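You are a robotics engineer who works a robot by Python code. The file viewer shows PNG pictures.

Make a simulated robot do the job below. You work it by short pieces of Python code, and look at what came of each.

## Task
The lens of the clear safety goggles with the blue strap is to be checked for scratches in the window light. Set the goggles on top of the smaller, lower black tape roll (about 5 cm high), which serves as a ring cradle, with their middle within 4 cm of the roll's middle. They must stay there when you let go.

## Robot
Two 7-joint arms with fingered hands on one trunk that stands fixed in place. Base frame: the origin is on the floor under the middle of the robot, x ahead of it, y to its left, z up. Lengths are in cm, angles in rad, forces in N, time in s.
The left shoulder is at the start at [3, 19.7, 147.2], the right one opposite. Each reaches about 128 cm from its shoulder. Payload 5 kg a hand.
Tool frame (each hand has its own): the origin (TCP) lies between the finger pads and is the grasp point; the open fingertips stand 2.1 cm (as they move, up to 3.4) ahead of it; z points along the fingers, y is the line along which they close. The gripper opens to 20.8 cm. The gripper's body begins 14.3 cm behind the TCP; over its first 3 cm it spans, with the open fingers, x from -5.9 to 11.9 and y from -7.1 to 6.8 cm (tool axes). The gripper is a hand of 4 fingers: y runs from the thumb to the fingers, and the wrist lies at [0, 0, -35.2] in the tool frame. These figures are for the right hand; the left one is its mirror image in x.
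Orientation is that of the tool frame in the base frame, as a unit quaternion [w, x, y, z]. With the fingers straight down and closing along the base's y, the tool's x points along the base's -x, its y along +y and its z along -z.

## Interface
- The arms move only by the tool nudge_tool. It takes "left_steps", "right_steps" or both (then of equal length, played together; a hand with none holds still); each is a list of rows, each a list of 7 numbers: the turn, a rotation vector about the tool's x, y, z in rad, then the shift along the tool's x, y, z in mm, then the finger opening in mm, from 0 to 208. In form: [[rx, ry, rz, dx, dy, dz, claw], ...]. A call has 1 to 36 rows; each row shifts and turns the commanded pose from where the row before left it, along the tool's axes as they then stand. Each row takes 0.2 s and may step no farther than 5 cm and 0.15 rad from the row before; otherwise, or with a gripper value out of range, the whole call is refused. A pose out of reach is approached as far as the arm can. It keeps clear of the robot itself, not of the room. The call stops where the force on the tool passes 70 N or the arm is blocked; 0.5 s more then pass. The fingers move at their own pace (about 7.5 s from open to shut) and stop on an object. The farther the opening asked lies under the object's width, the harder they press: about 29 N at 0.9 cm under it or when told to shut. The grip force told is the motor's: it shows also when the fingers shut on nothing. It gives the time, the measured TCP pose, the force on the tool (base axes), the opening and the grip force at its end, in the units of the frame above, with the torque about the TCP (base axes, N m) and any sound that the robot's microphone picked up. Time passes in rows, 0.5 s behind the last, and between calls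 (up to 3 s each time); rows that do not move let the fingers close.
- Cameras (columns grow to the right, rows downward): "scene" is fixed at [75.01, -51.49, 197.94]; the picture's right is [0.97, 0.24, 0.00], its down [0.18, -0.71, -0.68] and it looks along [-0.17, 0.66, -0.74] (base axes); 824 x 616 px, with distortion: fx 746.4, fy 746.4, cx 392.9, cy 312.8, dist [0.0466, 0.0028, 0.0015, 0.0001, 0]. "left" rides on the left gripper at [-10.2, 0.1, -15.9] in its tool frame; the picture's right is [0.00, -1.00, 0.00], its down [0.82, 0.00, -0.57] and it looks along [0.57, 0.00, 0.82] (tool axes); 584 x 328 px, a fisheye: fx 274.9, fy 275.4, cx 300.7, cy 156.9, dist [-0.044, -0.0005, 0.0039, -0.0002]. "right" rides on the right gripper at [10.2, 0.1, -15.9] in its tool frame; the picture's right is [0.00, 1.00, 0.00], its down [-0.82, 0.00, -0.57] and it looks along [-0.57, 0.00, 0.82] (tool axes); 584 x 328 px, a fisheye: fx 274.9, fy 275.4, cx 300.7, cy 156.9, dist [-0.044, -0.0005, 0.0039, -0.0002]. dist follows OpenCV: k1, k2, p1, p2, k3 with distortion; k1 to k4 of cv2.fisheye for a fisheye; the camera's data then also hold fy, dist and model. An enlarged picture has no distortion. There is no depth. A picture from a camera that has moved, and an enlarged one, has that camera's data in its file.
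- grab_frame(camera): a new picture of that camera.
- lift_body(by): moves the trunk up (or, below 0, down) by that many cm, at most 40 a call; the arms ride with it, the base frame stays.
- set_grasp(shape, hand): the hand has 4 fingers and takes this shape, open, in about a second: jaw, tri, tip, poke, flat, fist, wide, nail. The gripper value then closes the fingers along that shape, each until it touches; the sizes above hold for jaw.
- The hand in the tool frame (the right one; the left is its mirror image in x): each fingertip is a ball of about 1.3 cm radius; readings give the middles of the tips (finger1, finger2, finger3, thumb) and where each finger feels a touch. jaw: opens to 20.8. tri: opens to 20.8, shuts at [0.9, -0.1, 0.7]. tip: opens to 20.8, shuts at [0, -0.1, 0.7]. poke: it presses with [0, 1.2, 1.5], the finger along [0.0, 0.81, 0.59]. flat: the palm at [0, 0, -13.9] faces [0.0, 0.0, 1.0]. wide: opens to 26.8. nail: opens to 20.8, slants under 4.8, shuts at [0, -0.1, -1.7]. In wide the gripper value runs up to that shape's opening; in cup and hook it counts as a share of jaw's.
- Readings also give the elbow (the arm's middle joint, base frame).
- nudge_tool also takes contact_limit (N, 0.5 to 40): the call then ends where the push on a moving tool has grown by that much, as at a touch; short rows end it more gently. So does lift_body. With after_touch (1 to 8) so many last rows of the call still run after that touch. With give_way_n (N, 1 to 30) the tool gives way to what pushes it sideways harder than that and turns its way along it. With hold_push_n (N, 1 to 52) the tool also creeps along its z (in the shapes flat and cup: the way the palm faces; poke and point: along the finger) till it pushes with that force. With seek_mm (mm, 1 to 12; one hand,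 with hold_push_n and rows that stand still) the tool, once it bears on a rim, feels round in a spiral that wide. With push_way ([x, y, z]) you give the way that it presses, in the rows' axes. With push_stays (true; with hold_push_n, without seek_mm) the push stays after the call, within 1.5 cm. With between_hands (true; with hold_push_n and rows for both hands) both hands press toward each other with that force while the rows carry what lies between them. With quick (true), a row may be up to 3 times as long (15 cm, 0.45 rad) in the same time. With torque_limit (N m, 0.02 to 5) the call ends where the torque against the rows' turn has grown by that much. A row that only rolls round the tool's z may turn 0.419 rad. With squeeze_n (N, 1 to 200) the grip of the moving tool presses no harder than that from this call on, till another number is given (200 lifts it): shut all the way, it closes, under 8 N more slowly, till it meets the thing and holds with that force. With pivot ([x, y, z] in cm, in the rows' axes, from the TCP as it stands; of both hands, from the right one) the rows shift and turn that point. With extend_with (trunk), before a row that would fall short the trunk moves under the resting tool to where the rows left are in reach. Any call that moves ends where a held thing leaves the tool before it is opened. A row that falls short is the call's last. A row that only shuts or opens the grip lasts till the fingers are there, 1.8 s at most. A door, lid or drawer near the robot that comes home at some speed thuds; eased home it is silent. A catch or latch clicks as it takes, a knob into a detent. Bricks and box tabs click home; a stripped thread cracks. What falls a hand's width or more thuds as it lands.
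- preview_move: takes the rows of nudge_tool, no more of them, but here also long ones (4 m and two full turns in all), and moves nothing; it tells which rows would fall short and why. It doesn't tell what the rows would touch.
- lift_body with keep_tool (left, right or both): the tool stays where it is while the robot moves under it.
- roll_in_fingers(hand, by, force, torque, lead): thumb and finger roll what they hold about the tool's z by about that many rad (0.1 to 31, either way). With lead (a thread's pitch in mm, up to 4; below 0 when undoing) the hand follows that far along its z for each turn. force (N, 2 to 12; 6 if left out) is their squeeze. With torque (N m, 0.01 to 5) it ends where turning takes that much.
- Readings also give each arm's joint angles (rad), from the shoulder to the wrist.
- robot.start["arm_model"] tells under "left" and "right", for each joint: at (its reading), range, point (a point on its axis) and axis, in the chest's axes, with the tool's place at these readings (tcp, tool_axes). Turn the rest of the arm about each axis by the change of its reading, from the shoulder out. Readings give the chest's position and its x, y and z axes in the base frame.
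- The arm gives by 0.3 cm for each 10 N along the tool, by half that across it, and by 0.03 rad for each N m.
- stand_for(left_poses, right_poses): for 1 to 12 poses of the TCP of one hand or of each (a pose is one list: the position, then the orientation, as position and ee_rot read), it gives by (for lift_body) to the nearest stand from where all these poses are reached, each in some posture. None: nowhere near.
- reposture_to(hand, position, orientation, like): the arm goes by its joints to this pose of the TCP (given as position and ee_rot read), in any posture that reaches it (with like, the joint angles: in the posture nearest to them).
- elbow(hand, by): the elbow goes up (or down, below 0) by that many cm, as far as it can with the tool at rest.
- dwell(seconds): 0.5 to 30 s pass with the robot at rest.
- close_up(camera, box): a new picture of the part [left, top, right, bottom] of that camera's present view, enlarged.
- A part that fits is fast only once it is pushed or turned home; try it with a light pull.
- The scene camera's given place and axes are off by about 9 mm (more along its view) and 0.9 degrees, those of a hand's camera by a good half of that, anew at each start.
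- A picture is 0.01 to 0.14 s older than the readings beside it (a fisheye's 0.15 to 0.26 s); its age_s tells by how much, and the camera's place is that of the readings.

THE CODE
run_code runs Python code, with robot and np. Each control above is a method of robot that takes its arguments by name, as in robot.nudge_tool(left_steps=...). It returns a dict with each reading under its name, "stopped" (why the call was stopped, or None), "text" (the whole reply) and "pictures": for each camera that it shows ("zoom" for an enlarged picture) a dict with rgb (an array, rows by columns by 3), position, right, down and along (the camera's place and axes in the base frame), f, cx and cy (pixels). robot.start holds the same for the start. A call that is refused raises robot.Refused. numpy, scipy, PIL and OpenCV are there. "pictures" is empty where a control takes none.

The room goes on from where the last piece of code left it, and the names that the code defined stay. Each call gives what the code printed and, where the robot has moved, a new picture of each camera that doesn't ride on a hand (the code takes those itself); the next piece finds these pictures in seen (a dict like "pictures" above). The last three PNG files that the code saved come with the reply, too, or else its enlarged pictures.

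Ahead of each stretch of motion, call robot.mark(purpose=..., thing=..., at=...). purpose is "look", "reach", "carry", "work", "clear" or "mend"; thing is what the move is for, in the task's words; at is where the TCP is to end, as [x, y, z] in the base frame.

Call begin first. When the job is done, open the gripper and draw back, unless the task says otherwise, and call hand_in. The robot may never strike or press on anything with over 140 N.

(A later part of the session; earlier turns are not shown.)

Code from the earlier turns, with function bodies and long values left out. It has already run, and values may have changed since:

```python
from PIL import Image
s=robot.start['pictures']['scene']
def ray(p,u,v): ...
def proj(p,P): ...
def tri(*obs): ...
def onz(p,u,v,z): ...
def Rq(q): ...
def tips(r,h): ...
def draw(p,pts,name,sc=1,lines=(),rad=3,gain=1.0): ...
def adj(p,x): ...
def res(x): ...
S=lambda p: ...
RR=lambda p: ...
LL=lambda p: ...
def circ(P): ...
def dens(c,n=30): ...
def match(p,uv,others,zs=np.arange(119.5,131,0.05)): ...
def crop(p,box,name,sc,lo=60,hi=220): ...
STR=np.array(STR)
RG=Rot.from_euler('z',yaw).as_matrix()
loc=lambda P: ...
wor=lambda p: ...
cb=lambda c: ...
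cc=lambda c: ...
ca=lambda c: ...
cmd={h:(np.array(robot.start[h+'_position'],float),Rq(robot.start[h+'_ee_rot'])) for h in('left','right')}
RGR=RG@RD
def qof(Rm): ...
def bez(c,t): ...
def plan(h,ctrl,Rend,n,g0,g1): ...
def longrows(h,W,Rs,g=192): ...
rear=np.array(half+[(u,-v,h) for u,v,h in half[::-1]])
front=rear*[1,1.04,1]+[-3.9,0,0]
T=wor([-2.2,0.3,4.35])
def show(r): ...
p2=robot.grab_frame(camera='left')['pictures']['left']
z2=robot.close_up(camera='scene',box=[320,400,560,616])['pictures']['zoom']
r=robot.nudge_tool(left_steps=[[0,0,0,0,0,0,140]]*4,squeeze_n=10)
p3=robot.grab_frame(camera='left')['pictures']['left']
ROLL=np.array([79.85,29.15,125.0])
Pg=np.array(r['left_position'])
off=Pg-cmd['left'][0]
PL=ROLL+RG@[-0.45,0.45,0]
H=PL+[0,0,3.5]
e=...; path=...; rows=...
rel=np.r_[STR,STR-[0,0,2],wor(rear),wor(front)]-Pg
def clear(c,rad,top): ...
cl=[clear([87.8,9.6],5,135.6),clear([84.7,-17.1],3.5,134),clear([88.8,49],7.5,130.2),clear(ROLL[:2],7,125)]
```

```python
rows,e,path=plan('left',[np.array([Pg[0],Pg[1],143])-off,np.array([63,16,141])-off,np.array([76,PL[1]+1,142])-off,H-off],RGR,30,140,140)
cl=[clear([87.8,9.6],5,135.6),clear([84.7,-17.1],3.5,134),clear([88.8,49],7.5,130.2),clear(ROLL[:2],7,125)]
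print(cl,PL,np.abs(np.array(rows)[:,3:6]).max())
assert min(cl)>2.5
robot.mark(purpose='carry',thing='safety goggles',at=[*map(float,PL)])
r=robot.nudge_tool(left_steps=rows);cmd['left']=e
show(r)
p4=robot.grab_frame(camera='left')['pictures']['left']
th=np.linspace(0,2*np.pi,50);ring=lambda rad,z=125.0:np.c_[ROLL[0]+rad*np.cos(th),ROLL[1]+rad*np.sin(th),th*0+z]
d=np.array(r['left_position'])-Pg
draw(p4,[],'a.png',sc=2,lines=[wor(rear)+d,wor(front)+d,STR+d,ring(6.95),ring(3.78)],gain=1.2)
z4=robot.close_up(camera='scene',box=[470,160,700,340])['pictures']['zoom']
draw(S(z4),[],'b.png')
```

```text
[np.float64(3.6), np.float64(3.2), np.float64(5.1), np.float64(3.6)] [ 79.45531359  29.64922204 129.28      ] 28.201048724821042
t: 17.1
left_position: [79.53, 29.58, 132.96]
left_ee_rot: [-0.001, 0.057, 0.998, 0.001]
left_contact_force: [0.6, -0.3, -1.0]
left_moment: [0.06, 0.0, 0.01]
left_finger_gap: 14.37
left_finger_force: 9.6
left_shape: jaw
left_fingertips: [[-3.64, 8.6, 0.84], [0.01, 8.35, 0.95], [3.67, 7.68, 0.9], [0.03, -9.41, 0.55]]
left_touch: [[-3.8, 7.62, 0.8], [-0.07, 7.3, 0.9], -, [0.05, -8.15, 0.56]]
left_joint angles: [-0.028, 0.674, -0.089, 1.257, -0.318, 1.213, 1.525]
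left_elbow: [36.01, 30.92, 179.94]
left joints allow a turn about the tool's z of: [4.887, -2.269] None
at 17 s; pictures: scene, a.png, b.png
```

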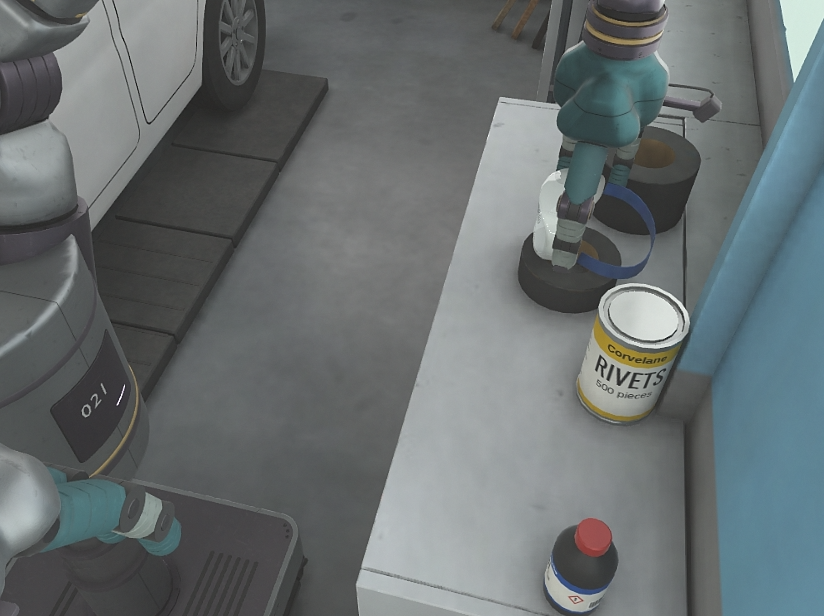

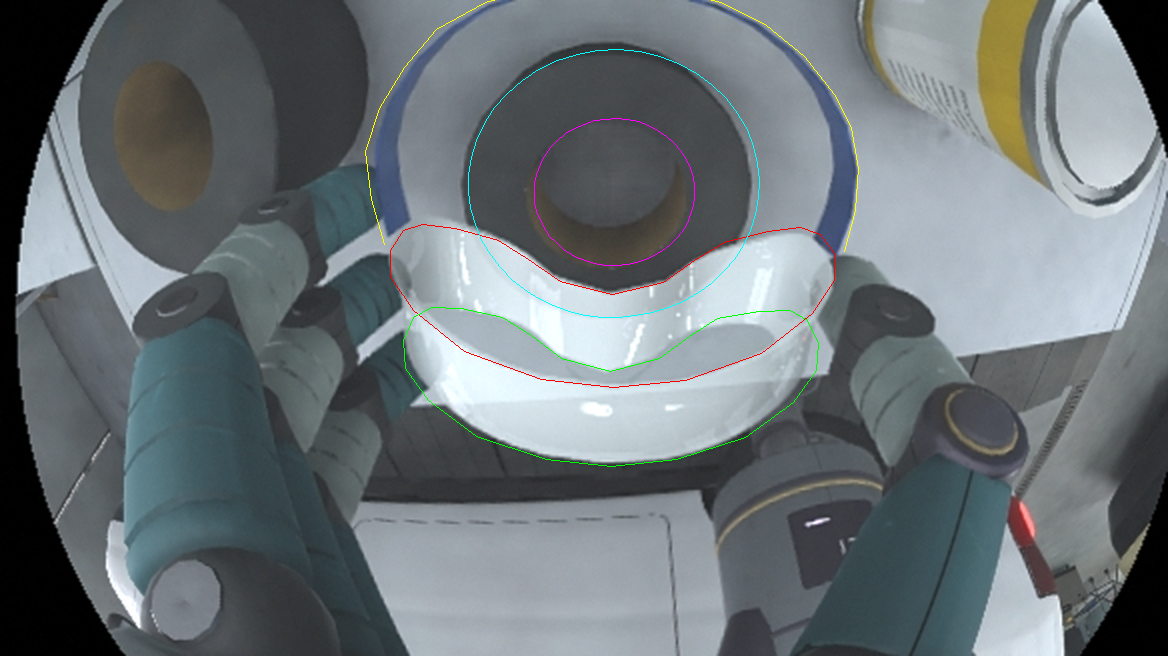

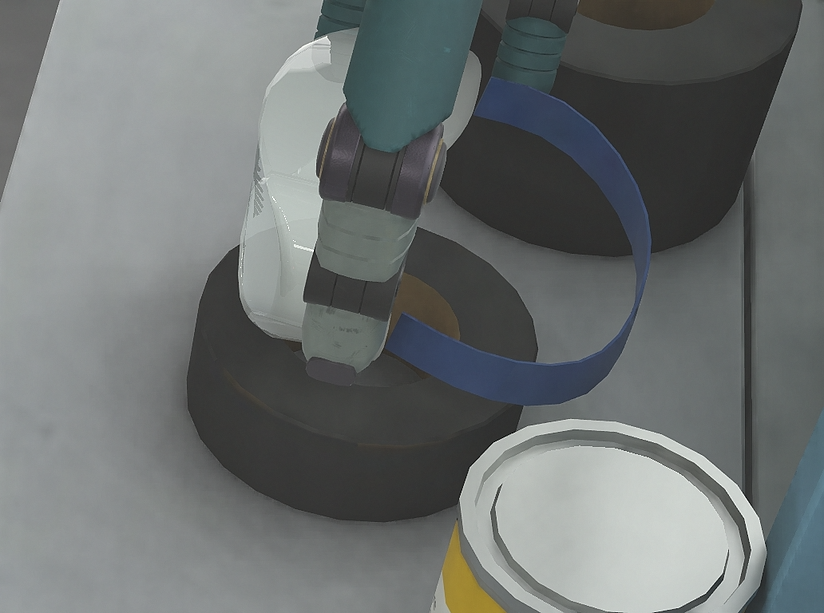

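```python
rows=[[0,0,0,0,0.25,5,140]]*5+[[0,0,0,0,0,3,140]]*2+[[0,0,0,0,0,1.2,140]]*11
r=robot.nudge_tool(left_steps=rows,contact_limit=2.5)
show(r)
p5=robot.grab_frame(camera='left')['pictures']['left']
d=np.array(r['left_position'])-Pg
draw(p5,[],'a.png',sc=2,lines=[wor(rear)+d,wor(front)+d,STR+d,ring(6.95),ring(3.78)],gain=1.2)
z5=robot.close_up(camera='scene',box=[490,180,680,325])['pictures']['zoom']
draw(S(z5),[],'b.png')
```

```text
t: 20.2
left_position: [79.62, 29.73, 129.32]
left_ee_rot: [-0.002, 0.057, 0.998, 0.002]
left_contact_force: [1.1, 0.0, -0.1]
left_moment: [0.08, 0.03, 0.01]
left_finger_gap: 14.36
left_finger_force: 9.8
left_shape: jaw
left_fingertips: [[-3.64, 8.6, 0.84], [0.01, 8.35, 0.95], [3.67, 7.68, 0.9], [0.03, -9.41, 0.55]]
left_touch: [[-3.82, 7.55, 0.78], [-0.03, 7.27, 0.91], -, [-0.02, -8.18, 0.45]]
left_joint angles: [-0.002, 0.695, -0.073, 1.292, -0.337, 1.157, 1.538]
left_elbow: [36.69, 31.44, 179.0]
left joints allow a turn about the tool's z of: [4.887, -2.269]
stopped in row 13 (left hand): the force on the tool changed by as much as was asked; the commanded pose now lies on the row's line, as far along as the tool got stopped in row 13 (left hand): the force on the tool changed by as much as was asked; the commanded pose now lies on the row's line, as far along as the tool got
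at 20 s; pictures: scene, a.png, b.png
```

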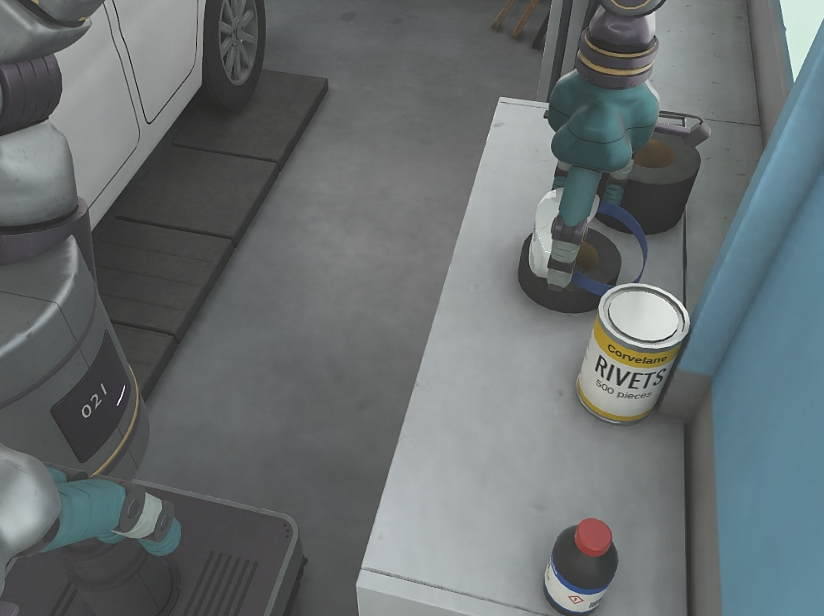

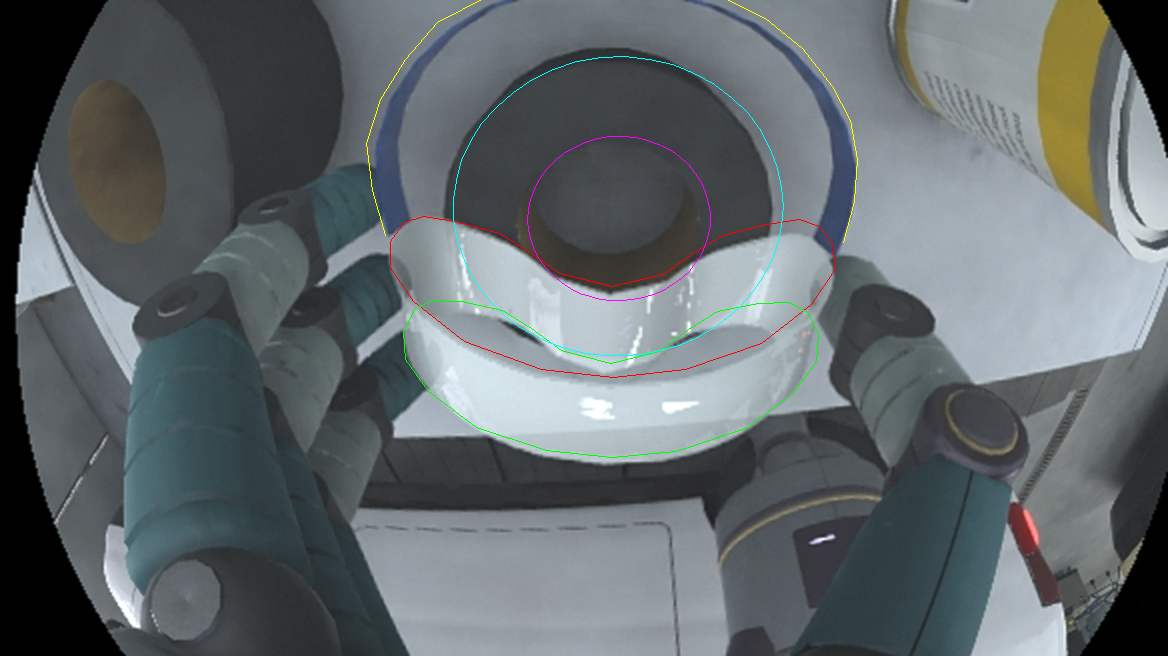

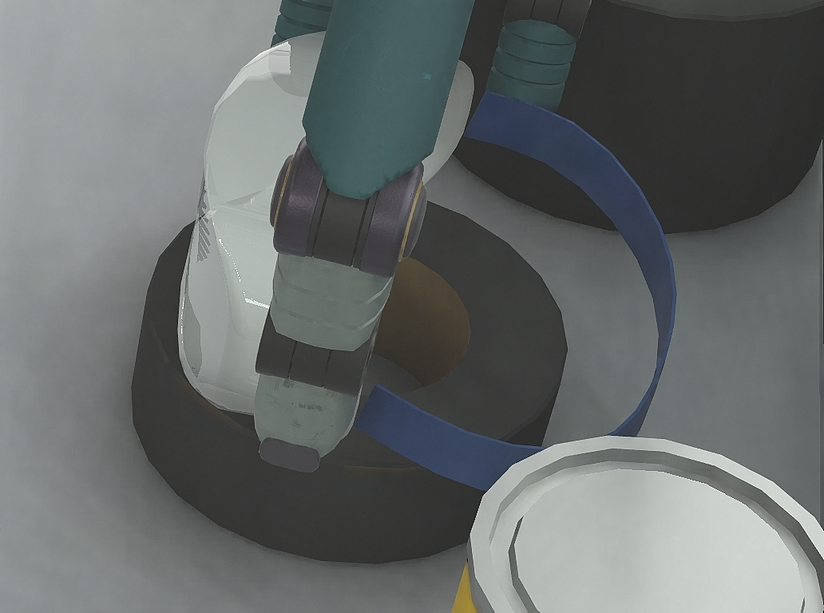

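```python
END=np.array([68,30,146.])
robot.mark(purpose='clear',thing='safety goggles',at=[*map(float,END)])
r=robot.nudge_tool(left_steps=[[0,0,0,0,0,0,180]]*2)
show(r)
p6=robot.grab_frame(camera='left')['pictures']['left']
draw(p6,[],'a.png',sc=2,lines=[wor(rear)+d,wor(front)+d,STR+d,ring(6.95),ring(3.78)],gain=1.2)
z6=robot.close_up(camera='scene',box=[490,180,680,325])['pictures']['zoom']
draw(S(z6),[],'b.png')
```

```text
t: 22.0
left_position: [79.61, 29.72, 129.32]
left_ee_rot: [-0.001, 0.057, 0.998, 0.001]
left_contact_force: [-0.9, 0.1, 0.1]
left_mean force: [-0.09, -0.1, 0.04]
left_moment: [-0.01, 0.0, 0.03]
left_finger_gap: 17.82
left_finger_force: 0.0
left_shape: jaw
left_fingertips: [[-3.7, 10.38, 0.94], [-0.03, 10.22, 0.99], [3.75, 10.37, 0.81], [0.1, -10.64, 0.67]]
left_joint angles: [-0.002, 0.695, -0.073, 1.292, -0.335, 1.157, 1.536]
left_elbow: [36.69, 31.44, 179.0]
left joints allow a turn about the tool's z of: [4.887, -2.269] None
at 22 s; pictures: scene, a.png, b.png
```

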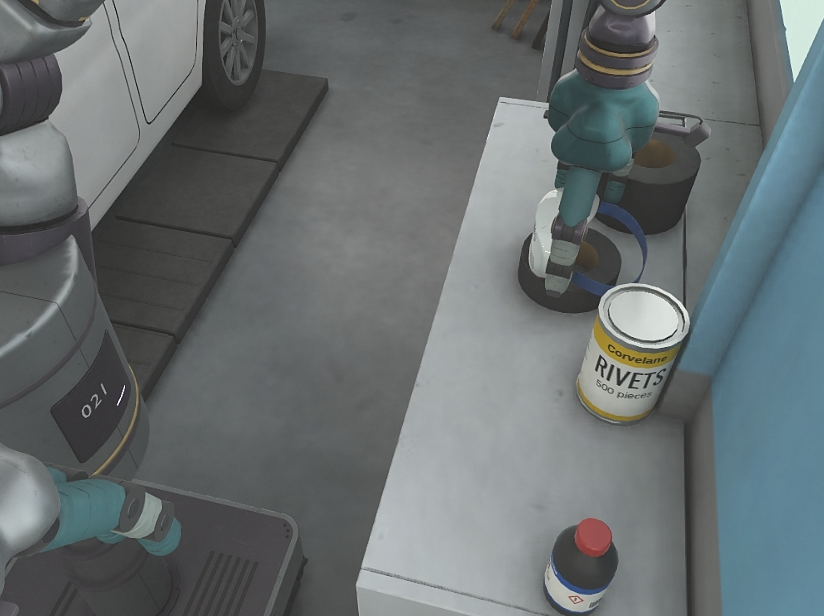

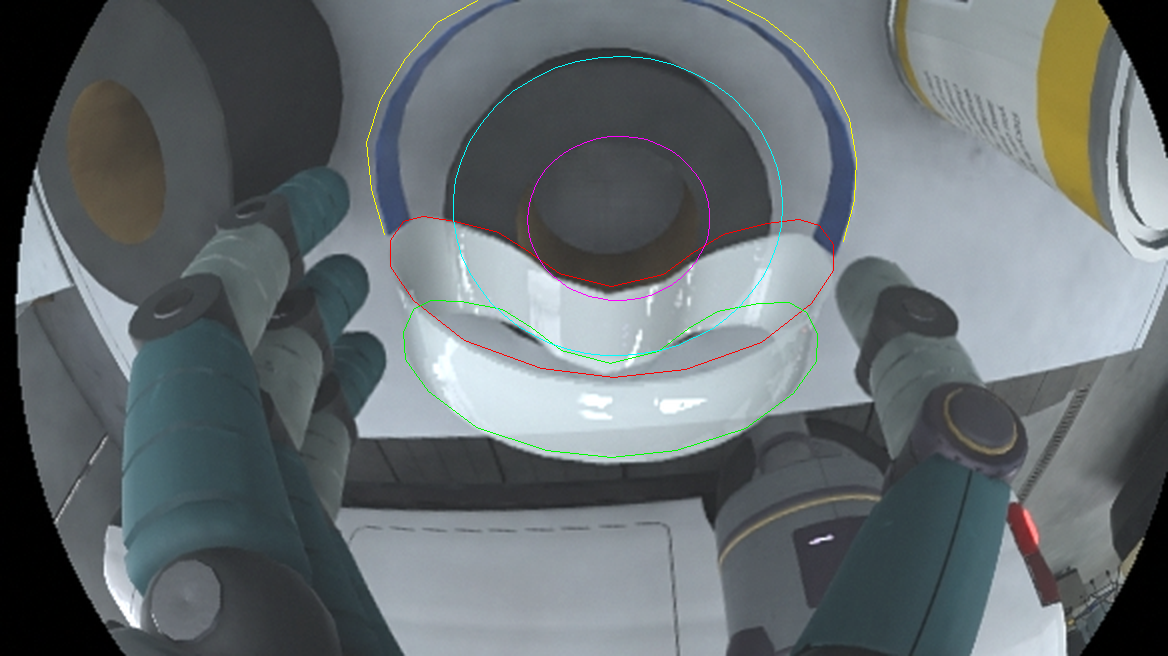

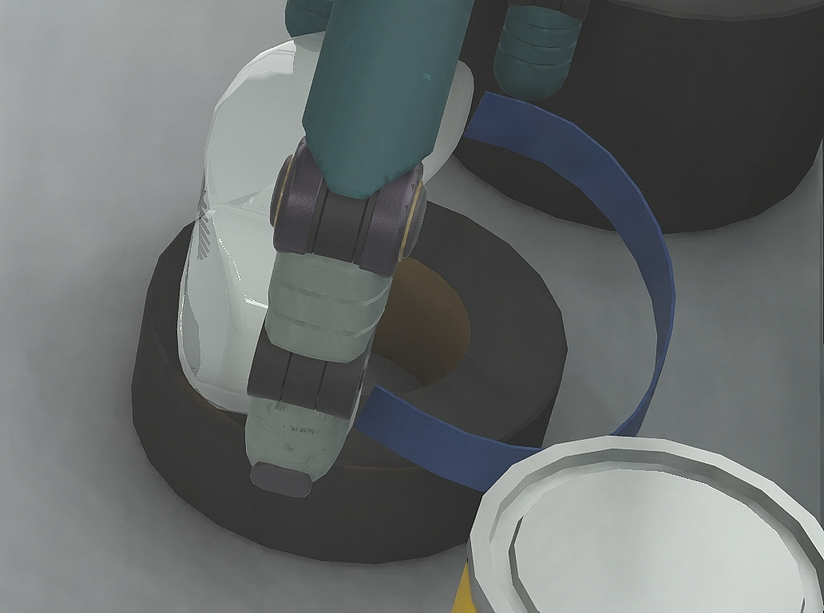

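```python
P=np.array(r['left_position']);cmd['left']=(P,RGR)
rows,e,path=plan('left',[P+[0,0,11],P+[0,0,16],END],RGR,14,180,208)
r=robot.nudge_tool(left_steps=rows);cmd['left']=e
show(r)
z7=robot.close_up(camera='scene',box=[490,180,680,325])['pictures']['zoom']
draw(S(z7),[],'a.png')
# same corners as before, at their known heights over the support
a=onz(S(z7),485,92,125.0+4.85);b=onz(S(z7),375,385,125.0+4.95)
mid=(a+b)/2;v=(a-b)[:2];v/=np.linalg.norm(v);u=np.array([v[1],-v[0]])
print(a,b,'whole outline middle off',np.linalg.norm(mid[:2]+.3*u-ROLL[:2]).round(1),'body middle off',np.linalg.norm(mid[:2]-3.9*u-ROLL[:2]).round(1))
f=robot.grab_frame(camera='scene')['pictures']['scene']
Image.fromarray(((f['rgb'].astype(int)+s['rgb'])//2).astype('uint8')).save('b.png')
```

```text
t: 25.1
left_position: [67.95, 30.01, 146.05]
left_ee_rot: [0.001, 0.058, 0.998, 0.002]
left_contact_force: [-0.4, 1.0, 0.4]
left_moment: [-0.04, -0.03, -0.03]
left_finger_gap: 20.64
left_finger_force: 0.1
left_shape: jaw
left_fingertips: [[-3.69, 11.53, 0.88], [-0.02, 11.61, 0.76], [3.76, 11.62, 0.8], [-0.04, -11.86, 0.65]]
left_joint angles: [-0.101, 0.354, -0.089, 1.484, -0.333, 1.318, 1.559]
left_elbow: [23.72, 33.19, 188.71]
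left joints allow a turn about the tool's z of: [4.887, -1.571] None
[ 82.72  35.94 129.85] [ 80.38  20.71 129.95] whole outline middle off 2.2 body middle off 2.2
at 25 s; pictures: scene, a.png, b.png
```

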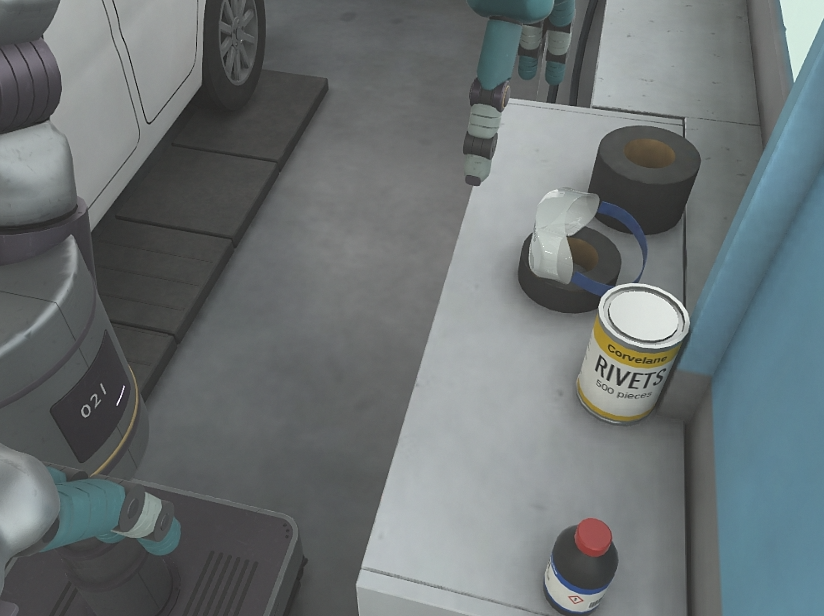

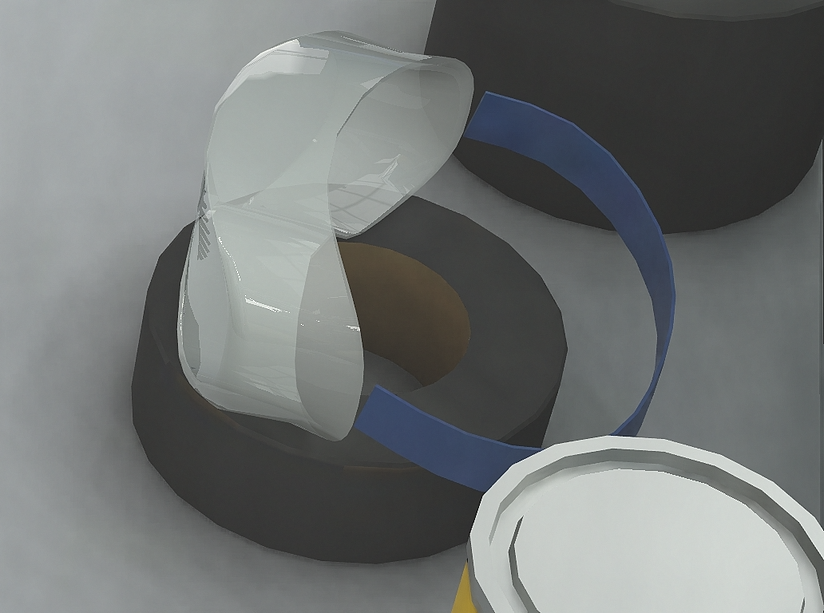

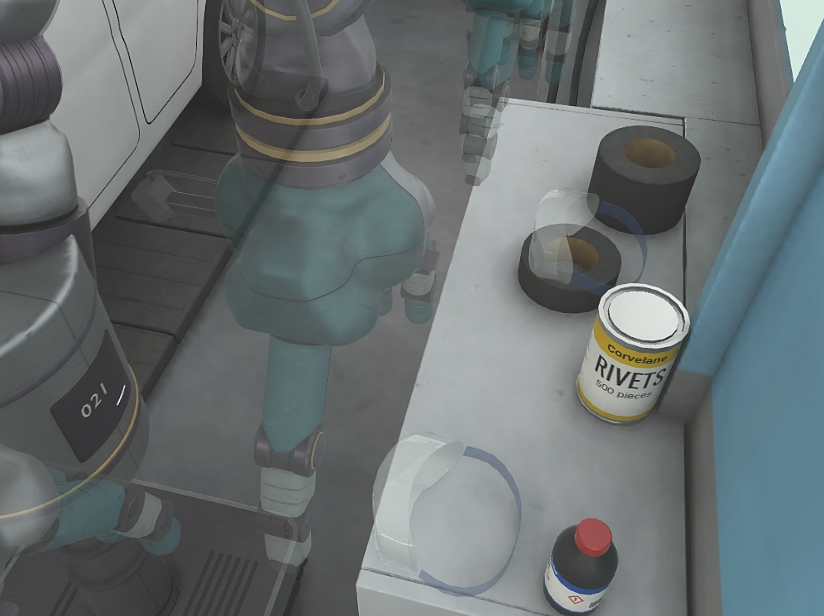

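Request:
hand_in()

```text
Handed in.
```

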